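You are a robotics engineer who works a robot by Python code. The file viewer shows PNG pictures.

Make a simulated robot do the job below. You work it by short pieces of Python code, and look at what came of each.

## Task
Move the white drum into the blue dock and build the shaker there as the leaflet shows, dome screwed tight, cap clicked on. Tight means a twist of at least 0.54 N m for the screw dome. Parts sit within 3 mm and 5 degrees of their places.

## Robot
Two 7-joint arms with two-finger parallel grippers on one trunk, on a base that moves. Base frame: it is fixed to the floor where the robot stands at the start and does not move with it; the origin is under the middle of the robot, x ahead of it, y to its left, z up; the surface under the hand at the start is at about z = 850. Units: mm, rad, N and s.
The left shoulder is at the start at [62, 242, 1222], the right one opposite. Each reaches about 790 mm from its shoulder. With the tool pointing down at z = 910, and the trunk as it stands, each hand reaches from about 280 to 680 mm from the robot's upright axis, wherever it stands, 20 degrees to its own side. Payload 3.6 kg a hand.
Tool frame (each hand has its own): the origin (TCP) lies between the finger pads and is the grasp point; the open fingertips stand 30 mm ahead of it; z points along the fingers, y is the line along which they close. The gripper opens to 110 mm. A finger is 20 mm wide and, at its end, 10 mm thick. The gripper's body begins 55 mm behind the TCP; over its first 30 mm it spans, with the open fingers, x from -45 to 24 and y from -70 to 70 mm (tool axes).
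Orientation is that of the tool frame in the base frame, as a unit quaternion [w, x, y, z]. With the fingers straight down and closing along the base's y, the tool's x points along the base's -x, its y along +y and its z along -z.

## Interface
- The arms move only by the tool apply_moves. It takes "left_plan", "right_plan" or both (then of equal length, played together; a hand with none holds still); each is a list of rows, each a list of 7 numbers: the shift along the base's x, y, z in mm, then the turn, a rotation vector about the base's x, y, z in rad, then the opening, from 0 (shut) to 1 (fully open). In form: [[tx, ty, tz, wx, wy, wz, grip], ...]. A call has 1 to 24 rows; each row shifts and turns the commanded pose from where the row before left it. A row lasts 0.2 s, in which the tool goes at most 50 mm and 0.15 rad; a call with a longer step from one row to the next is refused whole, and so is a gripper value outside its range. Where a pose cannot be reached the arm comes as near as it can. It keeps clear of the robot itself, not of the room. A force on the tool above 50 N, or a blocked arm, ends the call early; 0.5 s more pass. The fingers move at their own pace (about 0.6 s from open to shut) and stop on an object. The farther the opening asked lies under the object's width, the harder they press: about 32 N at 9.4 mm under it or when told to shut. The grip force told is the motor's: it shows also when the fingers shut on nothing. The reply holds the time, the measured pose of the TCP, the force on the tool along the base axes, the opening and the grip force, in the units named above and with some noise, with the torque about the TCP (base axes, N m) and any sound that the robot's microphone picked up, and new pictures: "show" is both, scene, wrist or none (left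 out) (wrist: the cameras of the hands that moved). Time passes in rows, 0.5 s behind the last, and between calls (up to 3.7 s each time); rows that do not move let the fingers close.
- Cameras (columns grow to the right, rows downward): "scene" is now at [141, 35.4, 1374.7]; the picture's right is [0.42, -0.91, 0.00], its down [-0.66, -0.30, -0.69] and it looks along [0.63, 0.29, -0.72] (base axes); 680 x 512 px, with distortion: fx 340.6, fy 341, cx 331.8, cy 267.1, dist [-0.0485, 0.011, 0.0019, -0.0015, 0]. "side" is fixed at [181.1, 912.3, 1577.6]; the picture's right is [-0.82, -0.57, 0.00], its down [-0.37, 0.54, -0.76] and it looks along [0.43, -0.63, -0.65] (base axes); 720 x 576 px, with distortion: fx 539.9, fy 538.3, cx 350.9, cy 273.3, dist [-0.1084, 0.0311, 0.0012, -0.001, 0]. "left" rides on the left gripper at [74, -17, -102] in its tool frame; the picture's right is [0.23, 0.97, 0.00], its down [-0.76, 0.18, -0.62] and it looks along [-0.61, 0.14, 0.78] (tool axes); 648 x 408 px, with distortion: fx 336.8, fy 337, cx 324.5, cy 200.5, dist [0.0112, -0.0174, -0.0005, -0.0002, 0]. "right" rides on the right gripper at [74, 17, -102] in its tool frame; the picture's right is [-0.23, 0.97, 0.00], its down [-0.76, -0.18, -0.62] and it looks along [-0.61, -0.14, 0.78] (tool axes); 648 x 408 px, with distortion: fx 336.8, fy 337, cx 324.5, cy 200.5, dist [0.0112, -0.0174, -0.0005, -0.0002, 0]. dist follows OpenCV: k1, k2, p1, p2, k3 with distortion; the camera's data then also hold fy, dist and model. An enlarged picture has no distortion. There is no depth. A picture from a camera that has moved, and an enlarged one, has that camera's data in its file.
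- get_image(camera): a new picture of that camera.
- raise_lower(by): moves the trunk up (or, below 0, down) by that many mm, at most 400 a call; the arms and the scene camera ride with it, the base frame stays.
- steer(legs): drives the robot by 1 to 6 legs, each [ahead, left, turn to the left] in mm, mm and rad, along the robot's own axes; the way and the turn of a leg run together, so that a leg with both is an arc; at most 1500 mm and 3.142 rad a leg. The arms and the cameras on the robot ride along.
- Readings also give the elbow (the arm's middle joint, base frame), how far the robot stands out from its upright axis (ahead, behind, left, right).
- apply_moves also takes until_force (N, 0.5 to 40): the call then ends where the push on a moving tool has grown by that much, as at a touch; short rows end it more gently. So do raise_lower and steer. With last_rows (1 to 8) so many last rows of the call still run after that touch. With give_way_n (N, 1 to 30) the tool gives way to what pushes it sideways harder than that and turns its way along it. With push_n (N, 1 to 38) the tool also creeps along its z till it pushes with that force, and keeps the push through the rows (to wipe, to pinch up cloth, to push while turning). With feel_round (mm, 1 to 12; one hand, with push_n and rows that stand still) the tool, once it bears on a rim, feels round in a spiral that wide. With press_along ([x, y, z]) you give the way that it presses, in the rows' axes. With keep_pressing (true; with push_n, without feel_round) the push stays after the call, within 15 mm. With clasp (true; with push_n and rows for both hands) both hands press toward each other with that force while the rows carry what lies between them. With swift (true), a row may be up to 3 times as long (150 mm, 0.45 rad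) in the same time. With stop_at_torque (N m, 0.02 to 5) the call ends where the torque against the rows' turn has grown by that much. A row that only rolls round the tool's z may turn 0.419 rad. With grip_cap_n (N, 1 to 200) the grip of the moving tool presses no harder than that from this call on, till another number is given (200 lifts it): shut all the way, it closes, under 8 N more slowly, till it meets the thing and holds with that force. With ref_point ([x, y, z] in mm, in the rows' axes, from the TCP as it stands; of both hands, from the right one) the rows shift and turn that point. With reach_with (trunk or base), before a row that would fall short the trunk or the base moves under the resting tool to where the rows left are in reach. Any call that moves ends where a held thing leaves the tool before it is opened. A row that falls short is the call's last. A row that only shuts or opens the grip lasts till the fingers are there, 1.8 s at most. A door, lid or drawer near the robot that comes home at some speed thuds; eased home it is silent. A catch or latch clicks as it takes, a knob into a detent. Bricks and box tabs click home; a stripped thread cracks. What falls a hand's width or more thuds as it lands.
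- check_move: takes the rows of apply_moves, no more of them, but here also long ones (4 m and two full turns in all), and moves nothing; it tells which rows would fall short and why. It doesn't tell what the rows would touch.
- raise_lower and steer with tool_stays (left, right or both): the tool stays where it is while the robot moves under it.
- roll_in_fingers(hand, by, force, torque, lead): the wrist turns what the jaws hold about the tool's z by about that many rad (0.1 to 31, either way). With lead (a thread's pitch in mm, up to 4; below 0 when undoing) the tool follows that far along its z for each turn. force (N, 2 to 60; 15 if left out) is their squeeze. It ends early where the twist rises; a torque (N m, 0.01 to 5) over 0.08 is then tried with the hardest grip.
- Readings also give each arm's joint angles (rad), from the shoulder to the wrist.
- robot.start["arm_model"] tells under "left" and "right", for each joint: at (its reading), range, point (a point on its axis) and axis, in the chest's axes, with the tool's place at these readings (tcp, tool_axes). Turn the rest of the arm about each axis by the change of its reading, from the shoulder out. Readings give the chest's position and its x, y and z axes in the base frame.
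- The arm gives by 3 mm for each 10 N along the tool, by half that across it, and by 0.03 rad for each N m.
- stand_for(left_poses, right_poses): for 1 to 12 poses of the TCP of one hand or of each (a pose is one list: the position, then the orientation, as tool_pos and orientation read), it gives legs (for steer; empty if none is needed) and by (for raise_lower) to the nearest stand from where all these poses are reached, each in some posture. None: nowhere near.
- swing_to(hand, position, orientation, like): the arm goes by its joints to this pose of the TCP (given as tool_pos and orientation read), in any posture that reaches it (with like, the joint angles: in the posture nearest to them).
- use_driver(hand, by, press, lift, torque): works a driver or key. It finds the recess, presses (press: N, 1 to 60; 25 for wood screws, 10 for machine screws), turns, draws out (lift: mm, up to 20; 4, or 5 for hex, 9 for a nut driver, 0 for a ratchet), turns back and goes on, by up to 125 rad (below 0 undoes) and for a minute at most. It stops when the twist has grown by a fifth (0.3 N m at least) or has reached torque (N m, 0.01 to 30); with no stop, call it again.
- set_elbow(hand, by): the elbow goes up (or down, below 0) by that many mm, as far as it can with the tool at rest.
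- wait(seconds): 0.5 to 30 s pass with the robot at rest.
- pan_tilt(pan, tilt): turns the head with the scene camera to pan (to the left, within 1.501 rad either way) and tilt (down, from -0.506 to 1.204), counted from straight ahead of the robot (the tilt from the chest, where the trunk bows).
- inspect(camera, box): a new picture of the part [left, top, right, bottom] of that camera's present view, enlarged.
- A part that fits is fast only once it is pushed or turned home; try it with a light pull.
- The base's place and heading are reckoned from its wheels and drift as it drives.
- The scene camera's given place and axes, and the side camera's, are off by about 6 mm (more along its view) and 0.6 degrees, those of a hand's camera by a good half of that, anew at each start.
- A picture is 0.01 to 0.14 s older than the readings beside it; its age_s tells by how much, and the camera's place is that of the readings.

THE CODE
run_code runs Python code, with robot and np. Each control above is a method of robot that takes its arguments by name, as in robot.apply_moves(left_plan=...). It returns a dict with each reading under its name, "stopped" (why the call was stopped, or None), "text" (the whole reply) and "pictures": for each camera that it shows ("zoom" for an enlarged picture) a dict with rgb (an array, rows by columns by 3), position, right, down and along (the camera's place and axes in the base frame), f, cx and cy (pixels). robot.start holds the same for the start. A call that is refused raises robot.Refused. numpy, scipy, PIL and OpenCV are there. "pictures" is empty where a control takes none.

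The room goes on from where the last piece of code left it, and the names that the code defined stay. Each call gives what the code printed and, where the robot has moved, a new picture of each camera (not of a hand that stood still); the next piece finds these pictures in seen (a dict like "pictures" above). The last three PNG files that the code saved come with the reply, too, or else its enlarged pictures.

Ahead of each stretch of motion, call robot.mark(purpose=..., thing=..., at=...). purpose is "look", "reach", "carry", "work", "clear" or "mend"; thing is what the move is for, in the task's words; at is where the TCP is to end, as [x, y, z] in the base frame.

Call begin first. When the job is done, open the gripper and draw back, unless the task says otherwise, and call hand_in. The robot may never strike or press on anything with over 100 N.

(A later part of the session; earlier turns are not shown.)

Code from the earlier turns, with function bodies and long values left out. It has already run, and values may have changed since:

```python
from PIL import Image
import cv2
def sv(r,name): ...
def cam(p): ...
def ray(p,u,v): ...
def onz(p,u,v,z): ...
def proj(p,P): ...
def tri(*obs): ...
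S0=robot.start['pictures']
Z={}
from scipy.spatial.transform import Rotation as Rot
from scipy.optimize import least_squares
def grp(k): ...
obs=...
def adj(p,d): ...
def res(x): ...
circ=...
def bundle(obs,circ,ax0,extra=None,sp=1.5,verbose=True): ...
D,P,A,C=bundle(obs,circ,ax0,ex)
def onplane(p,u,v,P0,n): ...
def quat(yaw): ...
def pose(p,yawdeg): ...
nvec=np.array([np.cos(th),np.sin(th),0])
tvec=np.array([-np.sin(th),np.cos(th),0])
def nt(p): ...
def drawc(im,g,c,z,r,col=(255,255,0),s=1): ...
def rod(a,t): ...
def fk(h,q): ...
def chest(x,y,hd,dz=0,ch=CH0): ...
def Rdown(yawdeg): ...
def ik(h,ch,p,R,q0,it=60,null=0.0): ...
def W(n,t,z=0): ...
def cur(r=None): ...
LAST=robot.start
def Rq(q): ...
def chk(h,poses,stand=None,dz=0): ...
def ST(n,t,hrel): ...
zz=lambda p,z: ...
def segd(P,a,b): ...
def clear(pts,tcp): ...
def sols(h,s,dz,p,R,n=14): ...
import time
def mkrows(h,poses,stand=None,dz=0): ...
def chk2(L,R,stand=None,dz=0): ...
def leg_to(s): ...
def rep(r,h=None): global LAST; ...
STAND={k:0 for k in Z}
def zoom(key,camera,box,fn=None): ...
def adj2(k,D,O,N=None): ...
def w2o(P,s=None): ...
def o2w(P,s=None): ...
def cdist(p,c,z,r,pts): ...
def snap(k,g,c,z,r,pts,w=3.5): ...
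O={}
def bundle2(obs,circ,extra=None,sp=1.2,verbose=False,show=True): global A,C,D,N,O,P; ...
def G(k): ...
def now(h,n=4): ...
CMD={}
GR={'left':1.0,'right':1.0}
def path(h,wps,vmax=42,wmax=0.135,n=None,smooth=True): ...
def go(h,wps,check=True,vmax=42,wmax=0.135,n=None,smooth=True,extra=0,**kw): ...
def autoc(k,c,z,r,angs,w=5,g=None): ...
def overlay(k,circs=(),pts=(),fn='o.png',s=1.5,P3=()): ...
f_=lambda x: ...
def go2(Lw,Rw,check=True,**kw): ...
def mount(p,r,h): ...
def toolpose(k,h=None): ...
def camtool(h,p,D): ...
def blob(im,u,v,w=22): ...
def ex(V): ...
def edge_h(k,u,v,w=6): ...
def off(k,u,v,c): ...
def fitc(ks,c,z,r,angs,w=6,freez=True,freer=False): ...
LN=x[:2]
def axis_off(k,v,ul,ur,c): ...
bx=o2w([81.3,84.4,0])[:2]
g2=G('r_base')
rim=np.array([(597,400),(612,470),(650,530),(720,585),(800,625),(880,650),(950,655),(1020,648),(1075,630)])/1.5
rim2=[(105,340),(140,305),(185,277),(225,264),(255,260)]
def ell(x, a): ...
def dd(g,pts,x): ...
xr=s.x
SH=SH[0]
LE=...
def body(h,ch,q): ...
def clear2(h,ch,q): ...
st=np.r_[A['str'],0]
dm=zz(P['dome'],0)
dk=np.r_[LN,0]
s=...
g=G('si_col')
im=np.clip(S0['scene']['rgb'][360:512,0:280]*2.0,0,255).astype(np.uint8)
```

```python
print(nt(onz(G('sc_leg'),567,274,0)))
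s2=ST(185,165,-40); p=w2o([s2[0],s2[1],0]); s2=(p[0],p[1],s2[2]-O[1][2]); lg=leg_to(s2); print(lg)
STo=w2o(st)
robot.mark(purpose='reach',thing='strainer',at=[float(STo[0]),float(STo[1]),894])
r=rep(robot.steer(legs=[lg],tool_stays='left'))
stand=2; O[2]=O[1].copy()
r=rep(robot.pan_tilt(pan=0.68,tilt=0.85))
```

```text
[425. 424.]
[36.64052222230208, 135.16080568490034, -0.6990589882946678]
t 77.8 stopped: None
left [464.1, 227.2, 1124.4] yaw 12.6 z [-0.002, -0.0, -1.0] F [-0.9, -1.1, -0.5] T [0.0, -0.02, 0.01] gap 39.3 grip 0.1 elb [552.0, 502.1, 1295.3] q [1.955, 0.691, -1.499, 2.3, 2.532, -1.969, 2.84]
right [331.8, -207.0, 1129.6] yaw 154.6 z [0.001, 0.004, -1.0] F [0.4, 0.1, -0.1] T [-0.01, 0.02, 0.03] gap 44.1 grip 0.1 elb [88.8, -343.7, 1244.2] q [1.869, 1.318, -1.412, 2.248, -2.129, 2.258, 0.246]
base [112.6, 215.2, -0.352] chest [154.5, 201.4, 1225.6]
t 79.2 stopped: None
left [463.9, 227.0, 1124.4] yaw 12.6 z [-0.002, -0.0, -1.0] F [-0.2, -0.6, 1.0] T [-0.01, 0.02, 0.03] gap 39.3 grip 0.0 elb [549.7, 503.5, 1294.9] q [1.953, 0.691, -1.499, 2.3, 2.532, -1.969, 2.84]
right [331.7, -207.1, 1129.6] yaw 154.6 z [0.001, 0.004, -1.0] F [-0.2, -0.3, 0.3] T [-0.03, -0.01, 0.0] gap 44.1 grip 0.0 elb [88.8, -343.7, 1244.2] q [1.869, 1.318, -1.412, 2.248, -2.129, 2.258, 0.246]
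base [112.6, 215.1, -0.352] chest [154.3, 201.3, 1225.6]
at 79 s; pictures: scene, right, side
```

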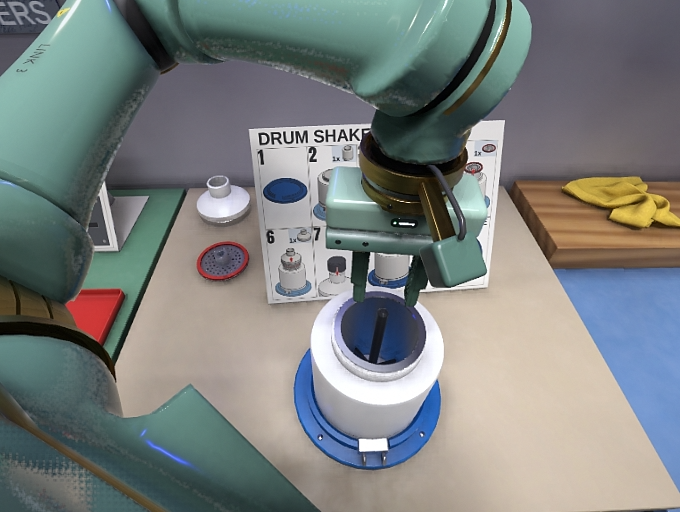

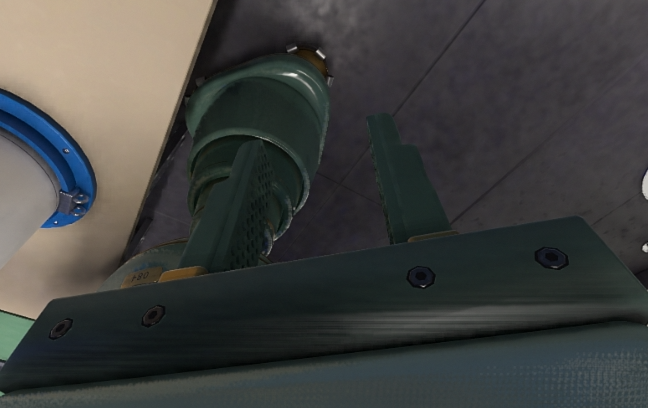

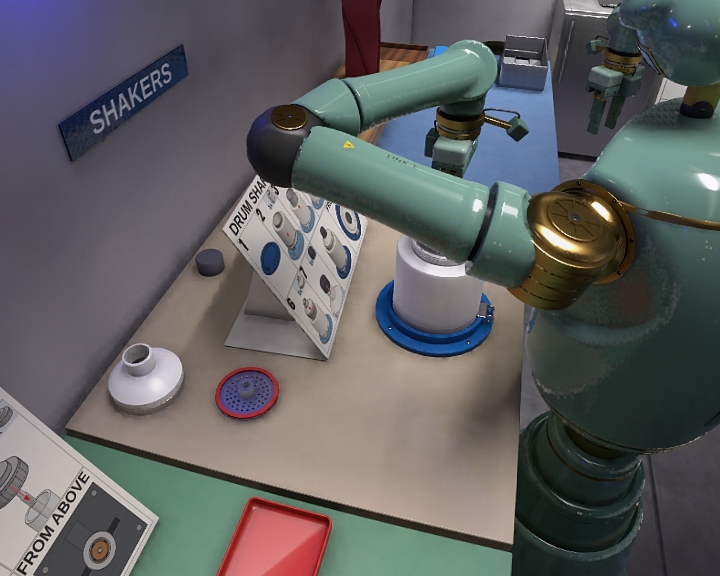

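```python
zoom('sc_dock3','scene',[285,280,455,475],'a.png')
zoom('sc_str3','scene',[170,165,290,305],'b.png')
zoom('l_shaft3','left',[160,0,540,280],'c.png');
```

```text
at 79 s; pictures: a.png, b.png, c.png
```

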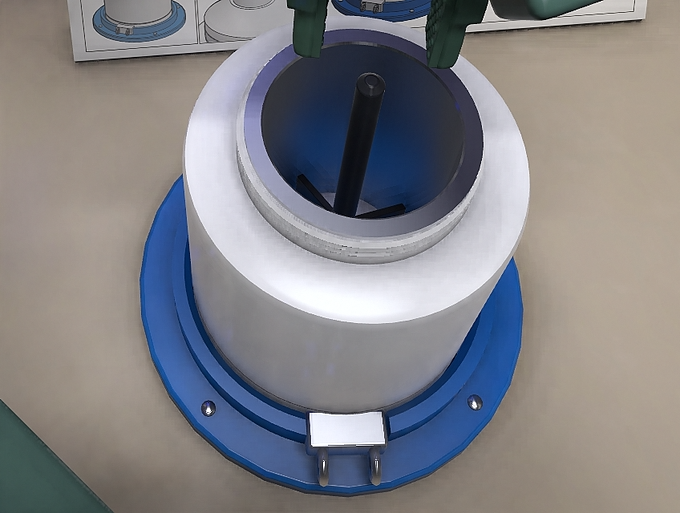

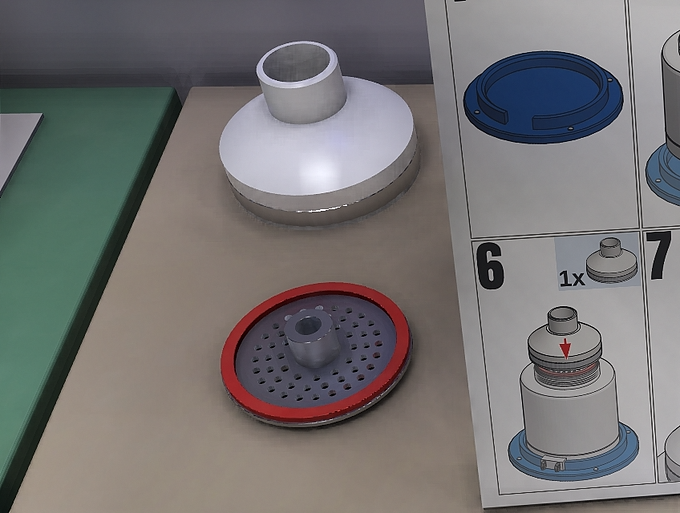

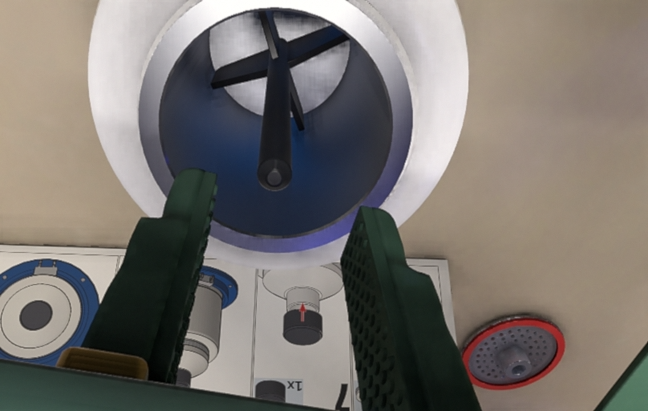

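```python
obs['A']+=[('sc_dock3',475,402)]; obs['B']+=[('sc_dock3',209,408)]
obs['boss']+=[('sc_str3',310,324.5),('l_shaft3',519,370)]
obs['dome']+=[('sc_str3',297,63)]
obs['leafBL']+=[('sc_str3',483,508),('sc_dock3',74,61),('l_shaft3',447,259)]
obs['shaft']=[('sc_shaft',339,136),('l_shaft',319.5,245.5),('l_shaft3',274,177.5),('sc_dock3',371.5,82)]
P['shaft']=np.array([468,224.7,1064.])
A['lin']=LN.copy()
circ['lin_o']=('lin',1034.6,52.8,{'sc_neck2':autoc('sc_neck2',LN,1034.6,52.8,np.arange(0,360,30),w=3),'si_neck2':autoc('si_neck2',LN,1034.6,52.8,np.arange(-70,130,25),w=3)})
circ['lin_i']=('lin',1034.6,45.2,{'l_shaft':[(161,170),(200,68),(320,13),(440,64),(484,175),(330,328)],'l_shaft3':[(159,115),(200,33),(275,8),(360,44),(393,130),(285,236)],'sc_dock3':[(260,120),(300,198),(365,220),(440,196),(465,140)]})
C.pop('lin_o',None)
for k in circ['lin_i'][3]: circ['lin_i'][3][k]=snap(k,G(k),LN,1034.6,45.2,circ['lin_i'][3][k],w=3)
ex0=ex
def ex(V): return ex0(V)+[(V['C']['lin_o'][0]-V['C']['lin_i'][0])/.2,(V['C']['lin_o'][1]-V['C']['cup_o'][1])/.1,(V['C']['lin_i'][1]-V['C']['cup_i'][1])/.1]
t0=time.time(); bundle2(obs,circ,ex); print(time.time()-t0)
```

```text
scene [6.9 0.5 0.3] [-0.12  0.51  0.16]
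side [-4.2  2.4 -0.6] [ 0.12 -0.13  0.2 ]
right [3.  2.2 0.4] [-0.07  0.08  0.01]
left [0.7 0.1 5.9] [-0.12  0.19 -0.24]
odo 1 [0.9 1.5] 0.13
odo 2 [ 1.2 -0.1] -0.26
A [425.2 132.7 864.3]; B [377.8 267.6 864.3]; C [512.5 315.7 864.3]; pad [ 332.7  408.  1035.9]; boss [631.5 567.9 879.8]; dome [781.8 650.  932.1]; gRout_bot [392.1 173.8 863.4]; gRin_bot [403.1 177.4 863.4]; leafBL [565.8 436.5 854. ]; gLout_bot [377.8 214.4 863.4]; scr1 [ 23.   45.5 -67. ]; scr2 [ 23.   24.9 -67. ]; shaft [ 466.2  223.5 1070.6]
cup [454.8 566.3]; dock [469.6 223.8]; drum [552.7  -2.4]; drum2 [468.8 223.8]; lin [467.9 224.3]; str [631.3 568.1]
dr_in [1018.    47.8]; dr_sh [999.8  78.7]; dr_gr [877.7  80.5]; dk_ib [863.4  81. ]; cup_o [1011.7   52.6]; str_o [862.1  51.6]; cup_i [1011.8   45. ]; d2_in [1029.5   47.8]; lin_o [1034.1   52.6]; lin_i [1034.1   44.9]
dr_in sc_drum1 [ 3.8  0.2 -0.1 -0.4  0.4  0. ]
dr_in r_drum1 [-0.2  0.9 -0.2 -3.9 -0.3 -0.5]
dr_in r_drum2 [-0.2  0.  -0.1 -0.   0.1  0.   0.6 -0.2 -0.1 -0.3 -0.5 -0.2 -0.4  0.3
  3.1]
dr_sh sc_drum1 [ 0.   0.5 -0.6 -0.9 -0.3  0.   3.6]
dr_gr sc_drum [-0.6 -4.5 -0.6  0.8  0.4]
dk_ib sc_dock [ 0.3  0.6  0.  -6.5  0.8]
dk_ib r_dock [-5.1 -1.8  2.7  0.9 -0.2 -0.6]
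dk_ib sc_dock1 [-1.6  0.8  0.1 -1.1  4. ]
cup_o sc_cup [1.1 2.6 0.6 8.9]
40.2123601436615
at 79 s; pictures: none, as the robot has not moved
```

```python
def chw():
    R=rod([0,0,1],O[stand][2]); return o2w(LAST['chest position']),R@np.array(LAST['chest axes']).T
def sim(h,wps,**kw):
    rows,_=path(h,wps,**kw); p,R=CMD[h]; q=np.array(LAST[h+'_joint angles']); ch=chw(); out=[]
    for r_ in rows:
        p=p+r_[:3]; R=Rot.from_rotvec(r_[3:6]).as_matrix()@R
        q,e,_=ik(h,ch,o2w(p),rod([0,0,1],O[stand][2])@R,q); out.append(clear2(h,ch,q)+(round(e,3),))
    a=np.array(out); print('rows',len(rows),'leaf',a[:,0].min(),'part',a[a[:,0].argmin(),1],'wall',a[:,2].min(),'drum',a[:,3].min(),'err',a[:,5].max(),'q',q.round(2)); return a
for h in ('left','right'): CMD[h]=(np.array(LAST[h+'_tool_pos']),Rq(LAST[h+'_orientation']))
CMD['left']=(CMD['left'][0],Rdown(12.6))
STo=w2o(np.r_[(A['str']+P['boss'][:2])/2,0]); print(STo)
wp=[(w2o(W(640,270,1100)),Rdown(-35),0.4),(zz(STo-nvec*15+tvec*8,1010),Rdown(-60),0.42),(zz(STo,935),Rdown(-65),0.42)]
a=sim('left',wp)
if a[:,0].min()>20:
    r=go('left',wp)
    zoom('l_str','left',[140,0,500,230],'a.png'); zoom('si_shaft','side',[400,185,490,275],'b.png'); zoom('sc_shaft4','scene',[320,280,440,390],'c.png')
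```

```text
[628.51 568.96   0.  ]
rows 14 leaf 39.0 part 6.0 wall 180.0 drum 138.0 err 0.012 q [ 1.62  1.57 -1.82  1.83  1.92 -1.5  -0.08]
t 82.9 stopped: None
left [631.4, 567.8, 934.6] yaw -64.8 z [0.001, -0.003, -1.0] F [0.7, 0.1, -0.4] T [0.03, 0.02, 0.0] gap 46.4 grip 0.1 elb [390.1, 704.5, 1213.1] q [1.546, 1.566, -1.745, 1.826, 1.925, -1.501, -0.075]
  > left joints allow a turn about the tool's z of: [2.793, -2.967]
base [112.6, 215.1, -0.352] chest [154.4, 201.4, 1225.2]
at 83 s; pictures: scene, left, side, a.png, b.png, c.png
```

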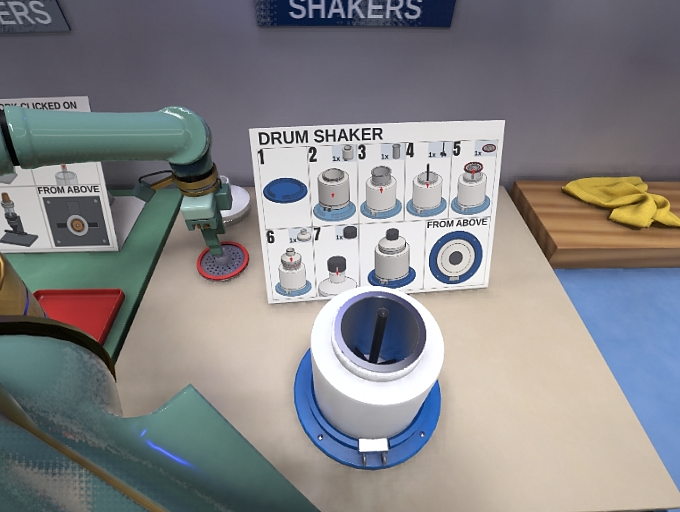

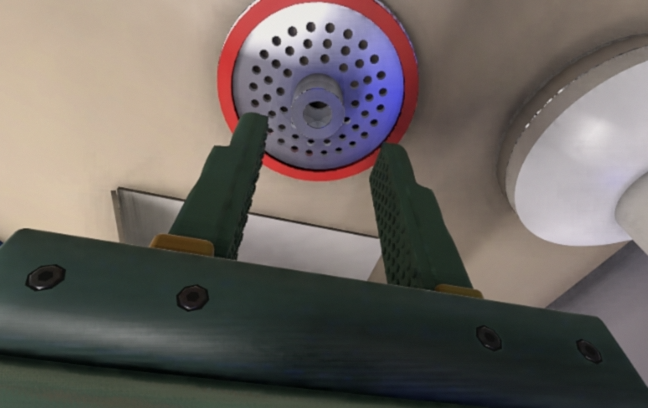

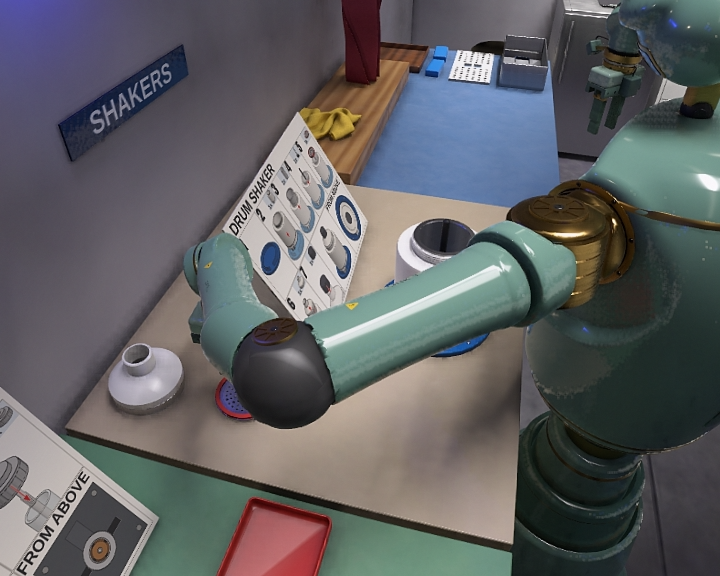

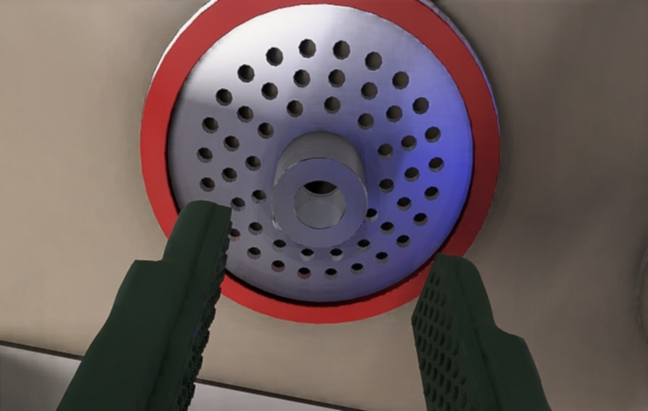

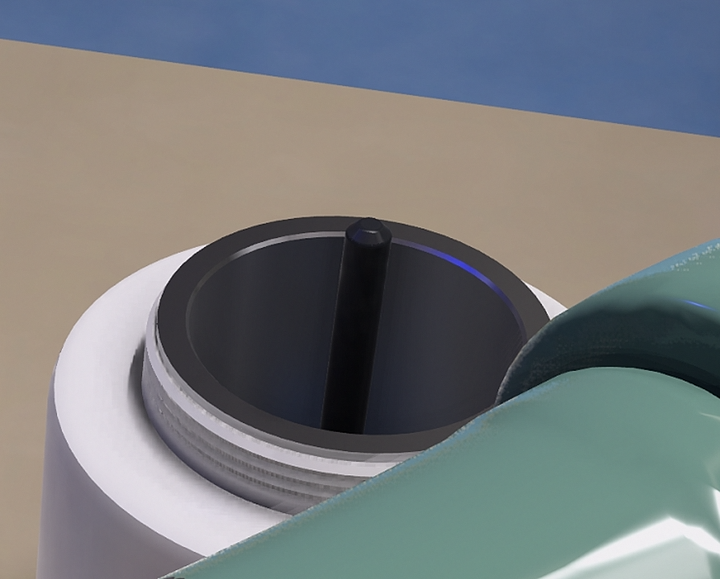

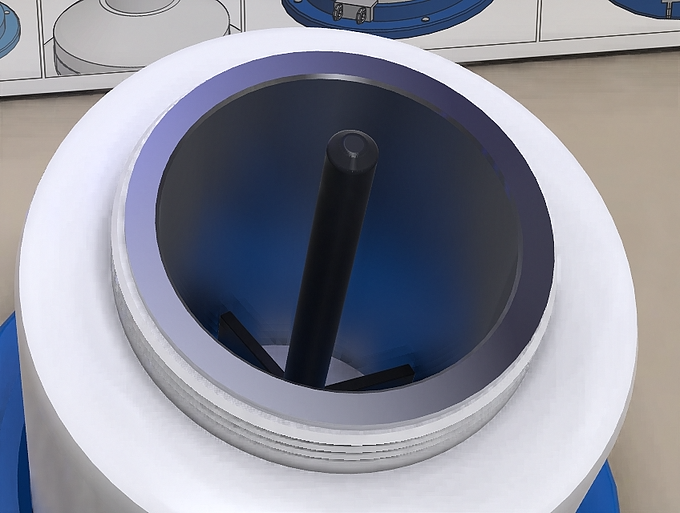

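```python
SH=tri((G('si_shaft'),370,225),(G('sc_shaft4'),354,144),(G('l_shaft3'),274,177.5)); print('shaft',SH,'liner',A['lin']); SH=SH[0]
g=G('l_str'); print('boss',onz(g,319,204,879.8),P['boss'])
x=fitc(['l_str'],A['str'],862.1,51.6,[np.arange(0,360,10)],w=10,freez=False)
print('boss r',np.linalg.norm(onz(g,272,203,879.8)-onz(g,367,203,879.8))/2,'hole r',np.linalg.norm(onz(g,293,204,879.8)-onz(g,345,204,879.8))/2)
x=fitc(['l_str'],x[:2],862.1,51.6,[np.arange(0,360,10)],w=4,freez=True)
tp,tR=toolpose('l_str'); print('tool from cam',tp,LAST['left_tool_pos'],'world',o2w(tp))
print('boss foot',onz(g,320,131,859),onz(g,320,131,861))
```

```text
shaft (array([ 467.9 ,  223.93, 1067.85]), [0.1, 0.3, 0.3]) liner [467.89 224.28]
boss [630.04 569.57 879.8 ] [631.52 567.9  879.8 ]
fit [630.3 569.6 862.1  51.6] rms 0.94 31
boss r 12.655026231076327 hole r 6.9346394329892185
fit [630.6 569.  861.   51.6] rms 0.26 25
tool from cam [631.   569.39 933.15] [631.4, 567.8, 934.6] world [633.92 568.41 933.15]
boss foot [622.46 579.32 859.  ] [622.09 579.86 861.  ]
at 83 s; pictures: none, as the robot has not moved
```

```python
for k,pts,c in [('l_shaft',[(231,60),(238,98),(258,132),(295,157),(365,154),(400,130),(420,95),(425,70)],A['lin']),('l_shaft3',[(210,40),(225,92),(255,113),(315,107),(342,78),(350,48)],A['lin']),('l_cup2',[(229,85),(245,135),(285,172),(330,180),(380,165),(415,130),(430,85)],A['cup'])]:
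    g=G(k); pts=snap(k,g,c,880 if k!='l_cup2' else 858,43.7,pts,w=3)
    for rr in (43.7,None):
        s=least_squares(lambda x:np.r_[cdist(g,c,x[0],x[1],pts),(x[1]-43.7)*(100 if rr else 0)],[880,43.7]); print(k,s.x.round(1),s.fun.round(1))
    s=least_squares(lambda x:cdist(g,x[1:],x[0],43.7,pts),[880,*c]); print('  free centre',s.x[0].round(1),(s.x[1:]-c).round(1),s.fun.round(1))
# blade tip positions relative to the shaft tip, on the table and in the liner
print('table',tri((G('l_pad2'),315/1.5,197/1.5),(G('si_cup'),541,204)),tri((G('l_pad2'),647/1.5,69/1.5),(G('si_cup'),618,343)))
Image.fromarray(Z['l_shaft']['rgb']).resize((1296,822)).save('a.png')
```

```text
l_shaft [881.9  43.7] [-0.4 -0.3 -0.6 -0.2 -0.2  0.5  0.9  1.2  0. ]
l_shaft [880.2  44.1] [-0.9 -0.5 -0.5  0.1  0.   0.5  0.6  0.7  0. ]
  free centre 883.3 [-0.7  0. ] [-0.2  0.1 -0.1  0.3 -0.3 -0.   0.   0.1]
l_shaft3 [882.4  43.7] [ 0.3  0.  -0.1 -0.1  0.1  0.1  0. ]
l_shaft3 [881.4  44. ] [ 0.1  0.  -0.   0.  -0.  -0.1  0. ]
  free centre 883.4 [-0.4 -0.2] [ 0.  -0.  -0.   0.   0.  -0.1]
l_cup2 [859.7  43.7] [-0.5 -0.3 -0.3 -0.8  0.1  0.1  3.3  0. ]
l_cup2 [855.8  44.9] [-1.8 -0.6  0.2 -0.1  0.5 -0.2  2.   0. ]
  free centre 863.6 [-1.8 -0.6] [-0.6  0.4  0.6 -0.1 -0.1 -1.1  0.9]
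table (array([364.47, 381.92, 884.87]), [0.6, 0.6]) (array([298.04, 434.03, 884.59]), [1.2, 1.2])
at 83 s; pictures: a.png
```

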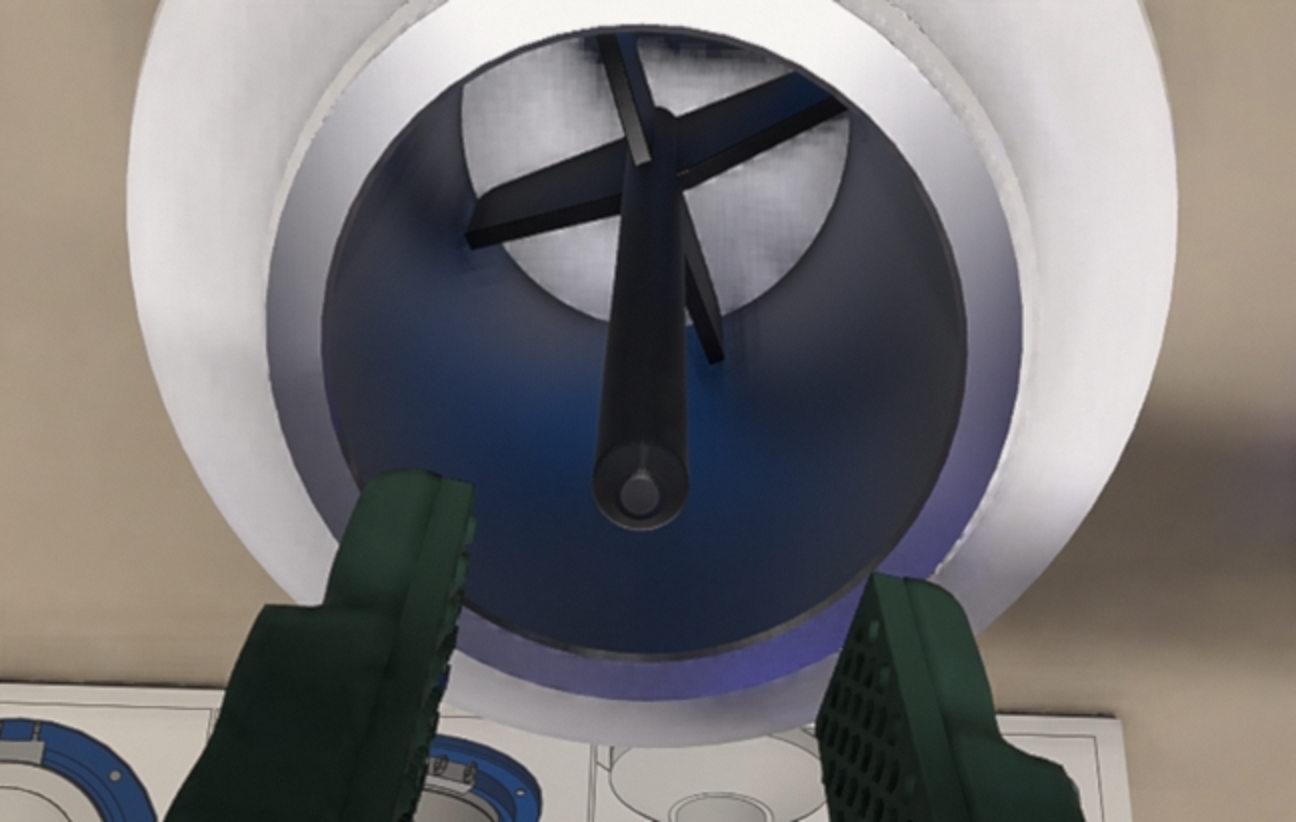

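```python
tw=o2w(tp); dlt=w2o([630.4,569.3,0])-w2o(zz(tw,0)); dlt=(dlt+ (w2o([630.4,569.3,0])-zz(LAST['left_tool_pos'],0)))/2; print(dlt)
meas=(tp+np.array(LAST['left_tool_pos']))/2
CMD['left']=(meas,CMD['left'][1])
p1=zz(meas+dlt,893)
r=go('left',[(p1,None,0.38)],vmax=20)
r=robot.apply_moves(left_plan=[[0,0,0,0,0,0,0.0]]); GR['left']=0.0; rep(r,'left')
zoom('l_strh0','left',[140,20,500,250],'a.png'); ZG=r['left_tool_pos'][2]
if 20<r['left_finger_gap']<28:
    DK=w2o(zz(SH,0))
    robot.mark(purpose='carry',thing='strainer',at=[float(DK[0]),float(DK[1]),1075])
    wp=[(zz(p1-nvec*8+tvec*4,960),None,None),(w2o(W(660,290,1100)),Rdown(-58),None),(w2o(W(570,150,1128)),Rdown(-50),None),(zz(DK,1119),Rdown(-45),None)]
    a=sim('left',wp)
    r=go('left',wp)
    zoom('l_strh1','left',[110,0,530,265],'b.png'); zoom('sc_strh1','scene',[290,240,460,400],'c.png')
```

```text
[-3.72  1.67  0.  ]
t 84.1 stopped: None
left [625.6, 568.5, 893.4] yaw -64.8 z [0.001, -0.003, -1.0] F [1.1, -0.4, 0.5] T [0.0, 0.0, 0.03] gap 42.7 grip 0.1 elb [399.3, 699.2, 1208.0] q [1.463, 1.532, -1.792, 1.792, 1.836, -1.342, -0.12]
  > left joints allow a turn about the tool's z of: [2.793, -2.967]
base [112.6, 215.1, -0.352] chest [154.4, 201.5, 1225.2]
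t 84.7 stopped: None
left [624.2, 570.0, 894.3] yaw -64.8 z [0.002, -0.001, -1.0] F [-1.0, 0.1, 2.4] T [0.04, -0.1, 0.0] gap 25.3 grip 32.1 elb [399.3, 699.2, 1208.0] q [1.463, 1.532, -1.792, 1.792, 1.834, -1.342, -0.119]
  > left_mean force: [-0.24, 0.25, 0.49]
  > right_mean force: [-0.25, -0.39, 0.16]
  > left joints allow a turn about the tool's z of: [2.793, -2.967]
base [112.5, 215.1, -0.352] chest [154.1, 201.3, 1225.2]
rows 14 leaf 41.0 part 6.0 wall 181.0 drum 130.0 err 0.0 q [ 1.8   0.67 -1.37  2.29  2.56 -2.13  1.94]
t 88.4 stopped: None
left [464.2, 222.6, 1119.0] yaw -44.9 z [-0.004, -0.0, -1.0] F [0.1, -0.1, -1.2] T [0.01, 0.02, -0.01] gap 25.3 grip 32.0 elb [560.0, 492.8, 1262.2] q [1.803, 0.668, -1.375, 2.295, 2.545, -2.108, 1.939]
  > left joints allow a turn about the tool's z of: [5.411, -2.269]
base [112.5, 215.1, -0.352] chest [154.4, 199.7, 1228.0]
at 88 s; pictures: scene, left, side, a.png, b.png, c.png
```

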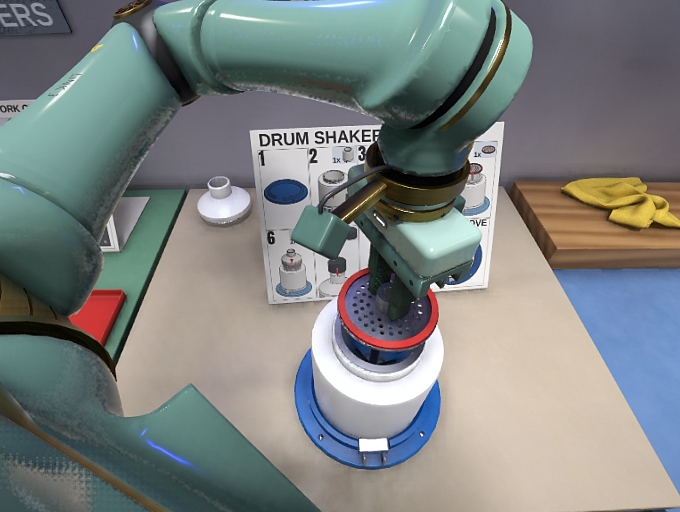

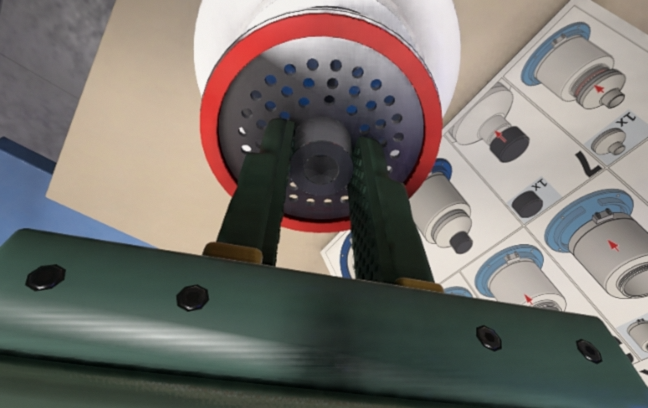

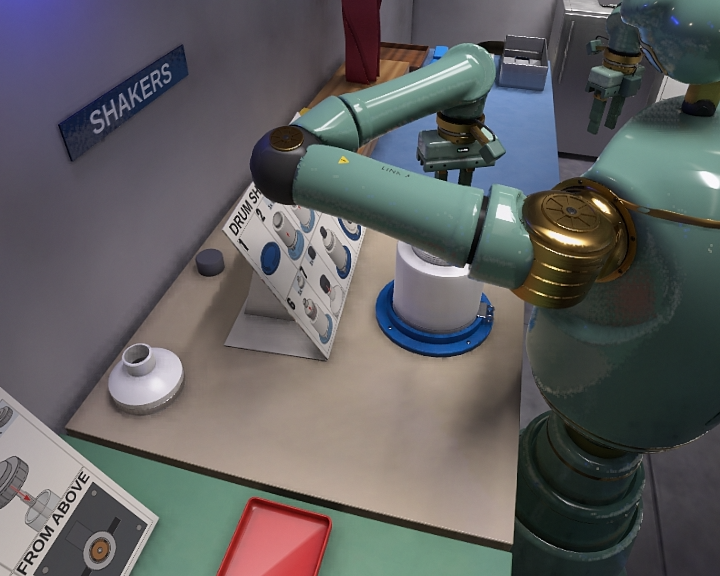

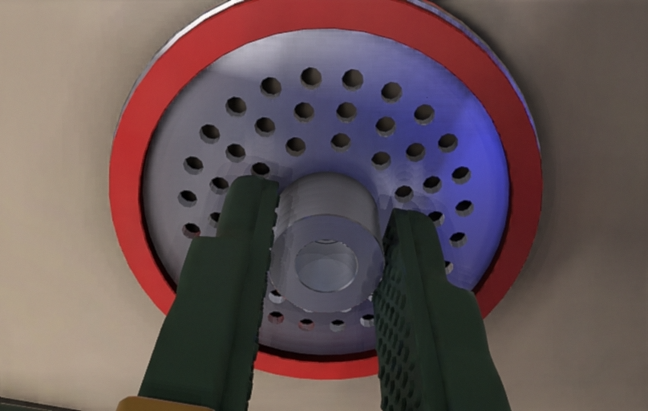

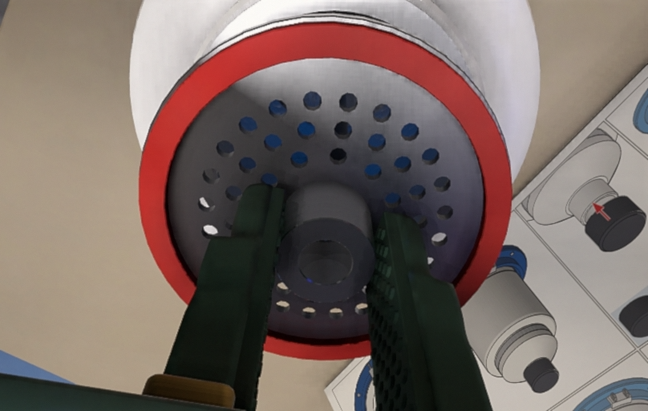

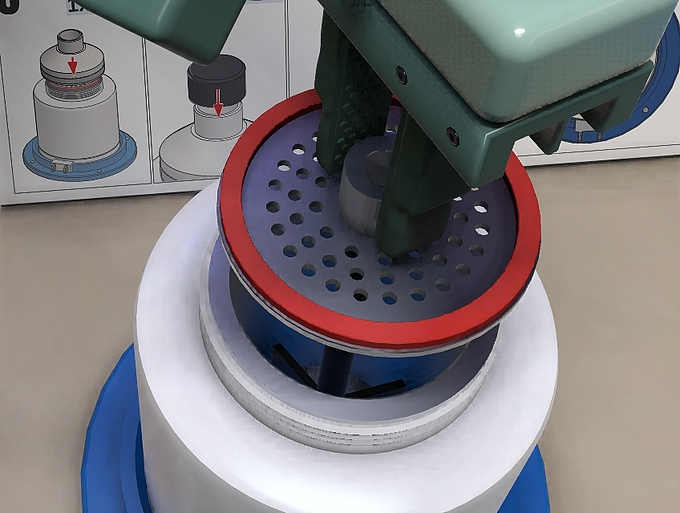

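```python
zs=861.5+1119-ZG; c0=o2w(LAST['left_tool_pos'])[:2]; print('tool',c0,'shaft',SH,zs)
x1=fitc(['l_strh1'],c0,zs,51.6,[np.r_[30:240:10]],w=8,freez=True)
x1=fitc(['l_strh1'],x1[:2],x1[2],51.6,[np.r_[30:240:10]],w=3,freez=True)
x2=fitc(['sc_strh1'],c0,zs,51.6,[np.r_[70:300:10]],w=8,freez=True)
x2=fitc(['sc_strh1'],x2[:2],x2[2],51.6,[np.r_[70:300:10]],w=3,freez=True)
x3=fitc(['sc_strh1','l_strh1'],x2[:2],x2[2],51.6,[np.r_[70:300:10],np.r_[30:240:10]],w=4,freez=True)
print('drum in scene');d1=fitc(['sc_strh1'],A['lin'],1011.3,78.7,[np.r_[80:130:6,270:330:6]],w=5,freez=False)
print('drum in left');d2=fitc(['l_strh1'],A['lin'],1011.3,78.7,[np.r_[30:80:5,200:250:5]],w=6,freez=False)
overlay('l_strh1',[(x3[:2],x3[2],51.6),(A['lin'],1011.3,78.7)],fn='a.png'); overlay('sc_strh1',[(x3[:2],x3[2],51.6),(A['lin'],1011.3,78.7),(A['lin'],1034.1,52.6)],fn='b.png')
```

```text
tool [465.51 222.4 ] shaft [ 467.9   223.93 1067.85] 1086.2
fit [ 466.2  221.7 1085.2   51.6] rms 0.54 18
fit [ 466.4  221.7 1085.8   51.6] rms 0.48 21
fit [ 462.7  221.3 1088.9   51.6] rms 0.81 25
fit [ 462.6  221.4 1088.7   51.6] rms 0.38 24
fit [ 462.6  221.3 1089.    51.6] rms 0.81 37
drum in scene
fit [ 467.4  224.5 1011.3   78.7] rms 0.12 18
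drum in left
fit [ 467.8  223.7 1011.3   78.7] rms 0.55 17
at 88 s; pictures: a.png, b.png
```

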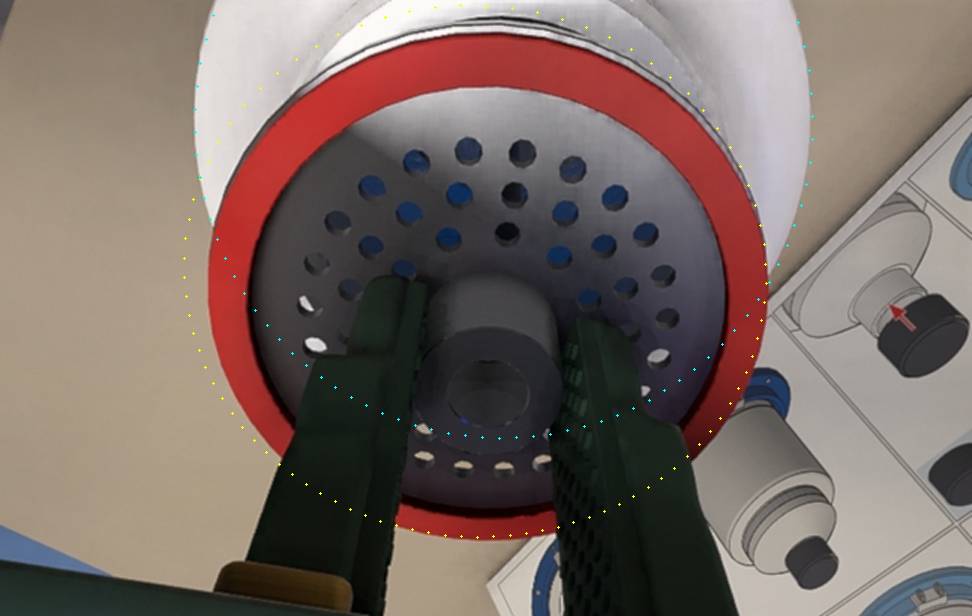

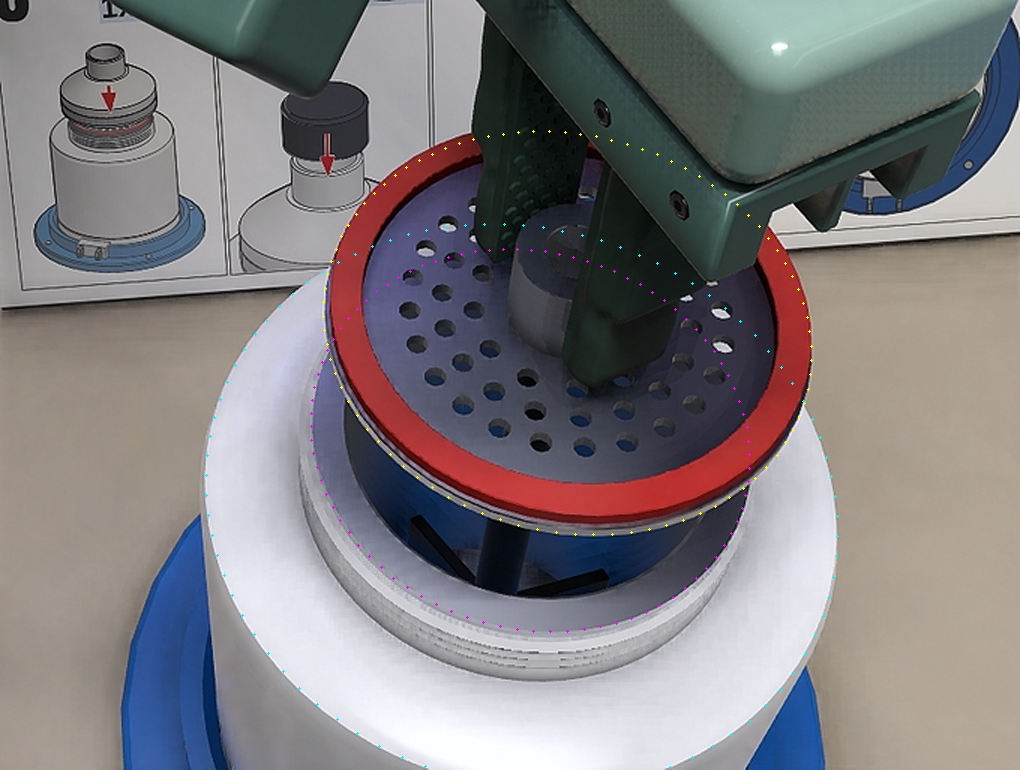

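```python
p0,R0=CMD['left']; p1=p0+[1.6,1.9,-4]
r=go('left',[(p1,None,None),(zz(p1,1071),None,None)],vmax=5,smooth=False,until_force=6)
zoom('l_strh2','left',[110,0,530,265],'b.png'); zoom('sc_strh2','scene',[300,270,450,400],'c.png'); zoom('si_str2','side',[390,205,490,295],'a.png');
```

```text
t 91.3 stopped: stopped in row 11 (left hand): the force on the tool changed by as much as was asked; the commanded pose now lies on the row's line, as far along as the tool got
left [464.7, 223.9, 1073.5] yaw -44.9 z [-0.004, -0.0, -1.0] F [-0.5, 0.1, -0.4] T [0.03, 0.0, 0.0] gap 25.3 grip 32.3 elb [559.9, 496.4, 1227.2] q [1.688, 0.682, -1.403, 2.337, 2.396, -2.082, 1.932]
  > left joints allow a turn about the tool's z of: [5.411, -2.094]
  > stopped in row 11 (left hand): the force on the tool changed by as much as was asked; the commanded pose now lies on the row's line, as far along as the tool got
base [112.6, 215.1, -0.352] chest [155.6, 200.4, 1223.5]
at 91 s; pictures: scene, left, side, b.png, c.png, a.png
```

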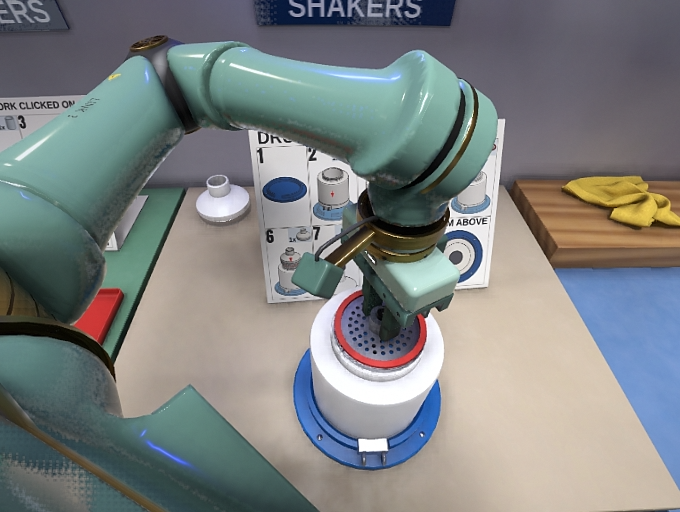

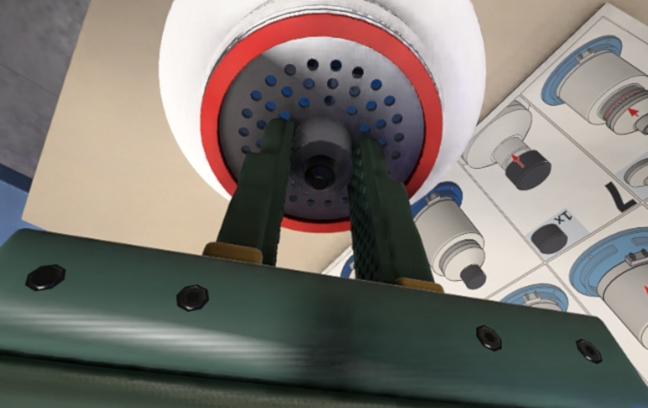

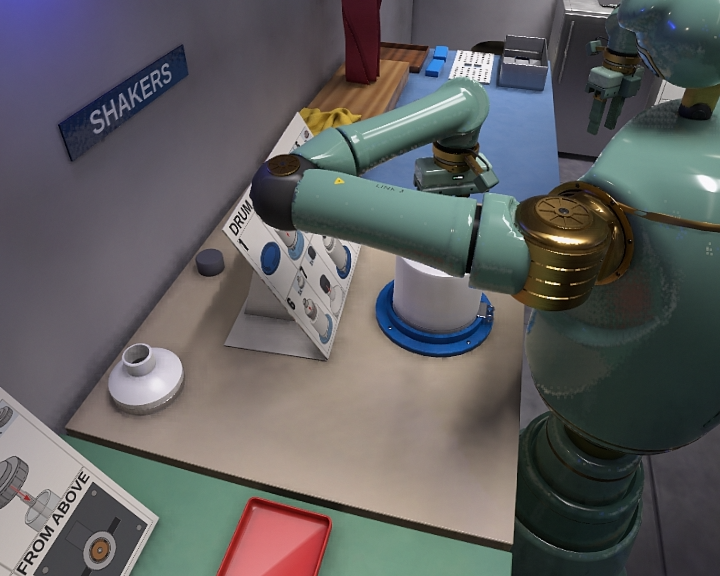

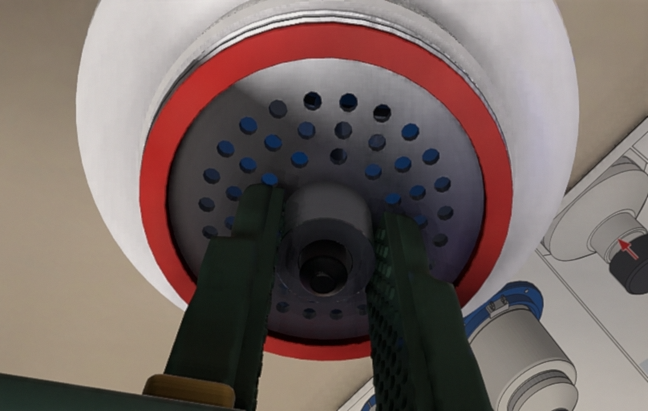

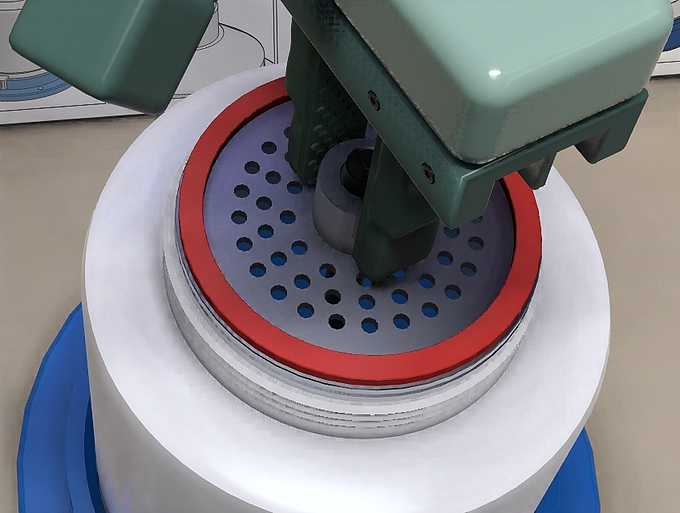

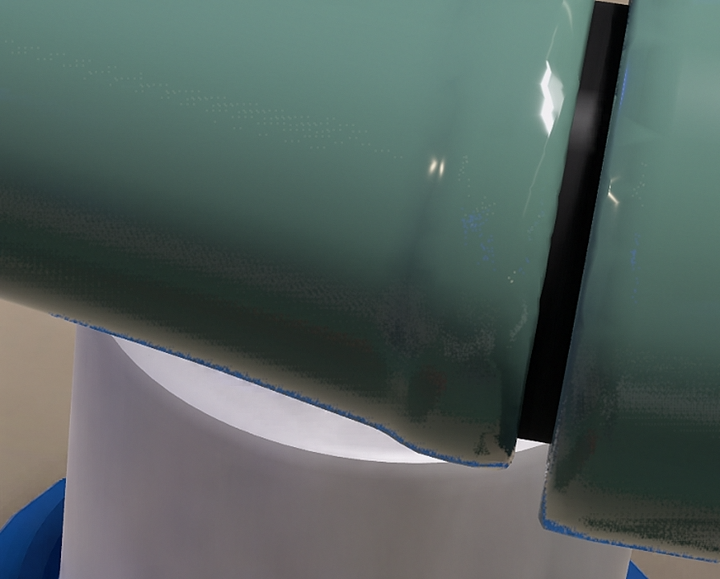

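```python
Z['sc_f']=seen['scene']; STAND['sc_f']=2
for a,b in [((255,27),(72,161)),((452,25),(188,76))]:
    X=tri((G('sc_f'),*a),(G('si_0'),*b)); print(X,nt(X[0]))
dmc=P['dome'][:2]
x=fitc(['si_dome','sc_str3','sc_dome'],dmc,932.1,22.5,[np.arange(0,360,15)]*3,w=6,freez=True,freer=True)
g=G('si_dome')
print('spout outer r',[np.linalg.norm(onz(g,*uv,931)[:2]-dmc).round(1) for uv in [(105,210),(216,183)]],'inner',[np.linalg.norm(onz(g,*uv,932)[:2]-dmc).round(1) for uv in [(114,207),(205,186)]])
def rz(g,u,v,c,side=-1):
    # point on near side of axis c: return (r,z) samples
    o,d=ray(g,u,v); out=[]
    for z in np.arange(850,935,1.0): out.append((np.linalg.norm((o+d*(z-o[2])/d[2])[:2]-c),z))
    return np.array(out)
for nm,obsl in {'shoulder':[('si_dome',54,300),('si_dome',180,375),('si_dome',322,250),('sc_str3',220,150),('sc_str3',300,197),('sc_str3',414,125)],'spoutfoot':[('si_dome',170,275),('si_dome',228,222),('sc_str3',305,124),('sc_str3',346,98)],'band':[('si_dome',180,394),('si_dome',300,335),('sc_str3',305,212),('sc_str3',405,165)]}.items():
    s=least_squares(lambda x:np.concatenate([cdist(G(k),dmc,x[0],x[1],[(u,v)]) for k,u,v in obsl]),[890,50 if nm!='spoutfoot' else 23]); print(nm,s.x.round(1),s.fun.round(1))
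ch=chw(); q=np.array(LAST['left_joint angles'])
for p,yw in [(W(700,300,1120),-10),(zz(dmc,1000),10),(zz(dmc,940),15)]:
    q,e,_=ik('left',ch,p,Rdown(yw),q,it=200); caps,el=body('left',ch,q); print(e,q.round(2),[round(max(a@nvec,b@nvec)+r) for a,b,r in caps])
```

```text
(array([ 915.35,  577.01, 1202.22]), [2.4, 2.4]) [1055.  240.]
(array([1044.55,  232.9 , 1200.83]), [2.5, 2.5]) [1063. -127.]
fit [782.8 651.2 933.6  21.3] rms 0.42 62
spout outer r [np.float64(23.7), np.float64(24.4)] inner [np.float64(19.6), np.float64(19.7)]
shoulder [879.   60.4] [-0.3 -0.8  0.4  0.   0.5  0.4]
spoutfoot [904.8  23.4] [ 0.2  0.1 -0.1 -0.3]
band [869.5  63.1] [-0.2  2.9  0.8 -4.1]
3.739596787733911e-05 [ 1.74  1.66 -1.3   2.19  2.61 -2.32  1.59] [639, 691, 742, 701, 748, 748, 773, 747, 700]
5.061166499495758e-06 [ 1.6   1.17 -1.55  0.84  2.16 -1.82  0.77] [729, 823, 995, 957, 1001, 1001, 1013, 984, 950]
1.2600722434258095e-05 [ 1.47  1.12 -1.57  0.77  2.14 -1.63  0.74] [732, 824, 995, 961, 1001, 1001, 1009, 979, 949]
at 91 s; pictures: none, as the robot has not moved
```

```python
robot.mark(purpose='clear',thing='strainer',at=[465,224,1118])
p0,R0=CMD['left']; R0=Rdown(-45)
r=robot.apply_moves(left_plan=[[0,0,0,0,0,0,0.38],[0,0,14,0,0,0,0.38],[0,0,30,0,0,0,0.42]]); GR['left']=0.42
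CMD['left']=(p0+[0,0,44],R0); rep(r,'left')
zoom('l_strdone','left',[140,0,500,230],'b.png')
DM=w2o([782.3,650.6,0])
robot.mark(purpose='reach',thing='dome',at=[float(DM[0]),float(DM[1]),940])
wp=[(w2o(W(660,260,1130)),Rdown(-25),0.55),(w2o(W(840,385,1085)),Rdown(0),0.65),(zz(DM,985),Rdown(12),0.65)]
a=sim('left',wp)
if a[:,0].min()>25:
    r=go('left',wp)
    zoom('l_dome','left',[110,0,530,265],'a.png'); zoom('si_str3','side',[390,195,500,290],'c.png')
```

```text
t 92.6 stopped: None
left [466.5, 226.8, 1116.8] yaw -45.0 z [0.004, 0.0, -1.0] F [-0.6, 0.0, 0.4] T [0.02, 0.0, -0.02] gap 46.1 grip 0.0 elb [555.6, 498.6, 1263.6] q [1.838, 0.682, -1.391, 2.306, 2.553, -2.094, 1.929]
  > left joints allow a turn about the tool's z of: [5.411, -2.269]
base [112.5, 215.1, -0.352] chest [155.4, 200.6, 1223.5]
rows 17 leaf 78.0 part 7.0 wall 31.0 drum 133.0 err 0.0 q [ 1.6   1.16 -1.63  0.82  2.17 -1.75  0.76]
t 97.1 stopped: None
left [780.7, 655.3, 981.8] yaw 12.1 z [-0.004, -0.002, -1.0] F [0.1, 1.0, -0.1] T [-0.03, 0.02, 0.0] gap 71.0 grip 0.0 elb [493.1, 623.1, 1203.0] q [1.571, 1.143, -1.574, 0.789, 2.161, -1.763, 0.749]
  > left joints allow a turn about the tool's z of: [3.84, -2.269]
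base [112.5, 215.1, -0.352] chest [155.6, 200.6, 1223.5]
at 97 s; pictures: scene, left, side, b.png, a.png, c.png
```

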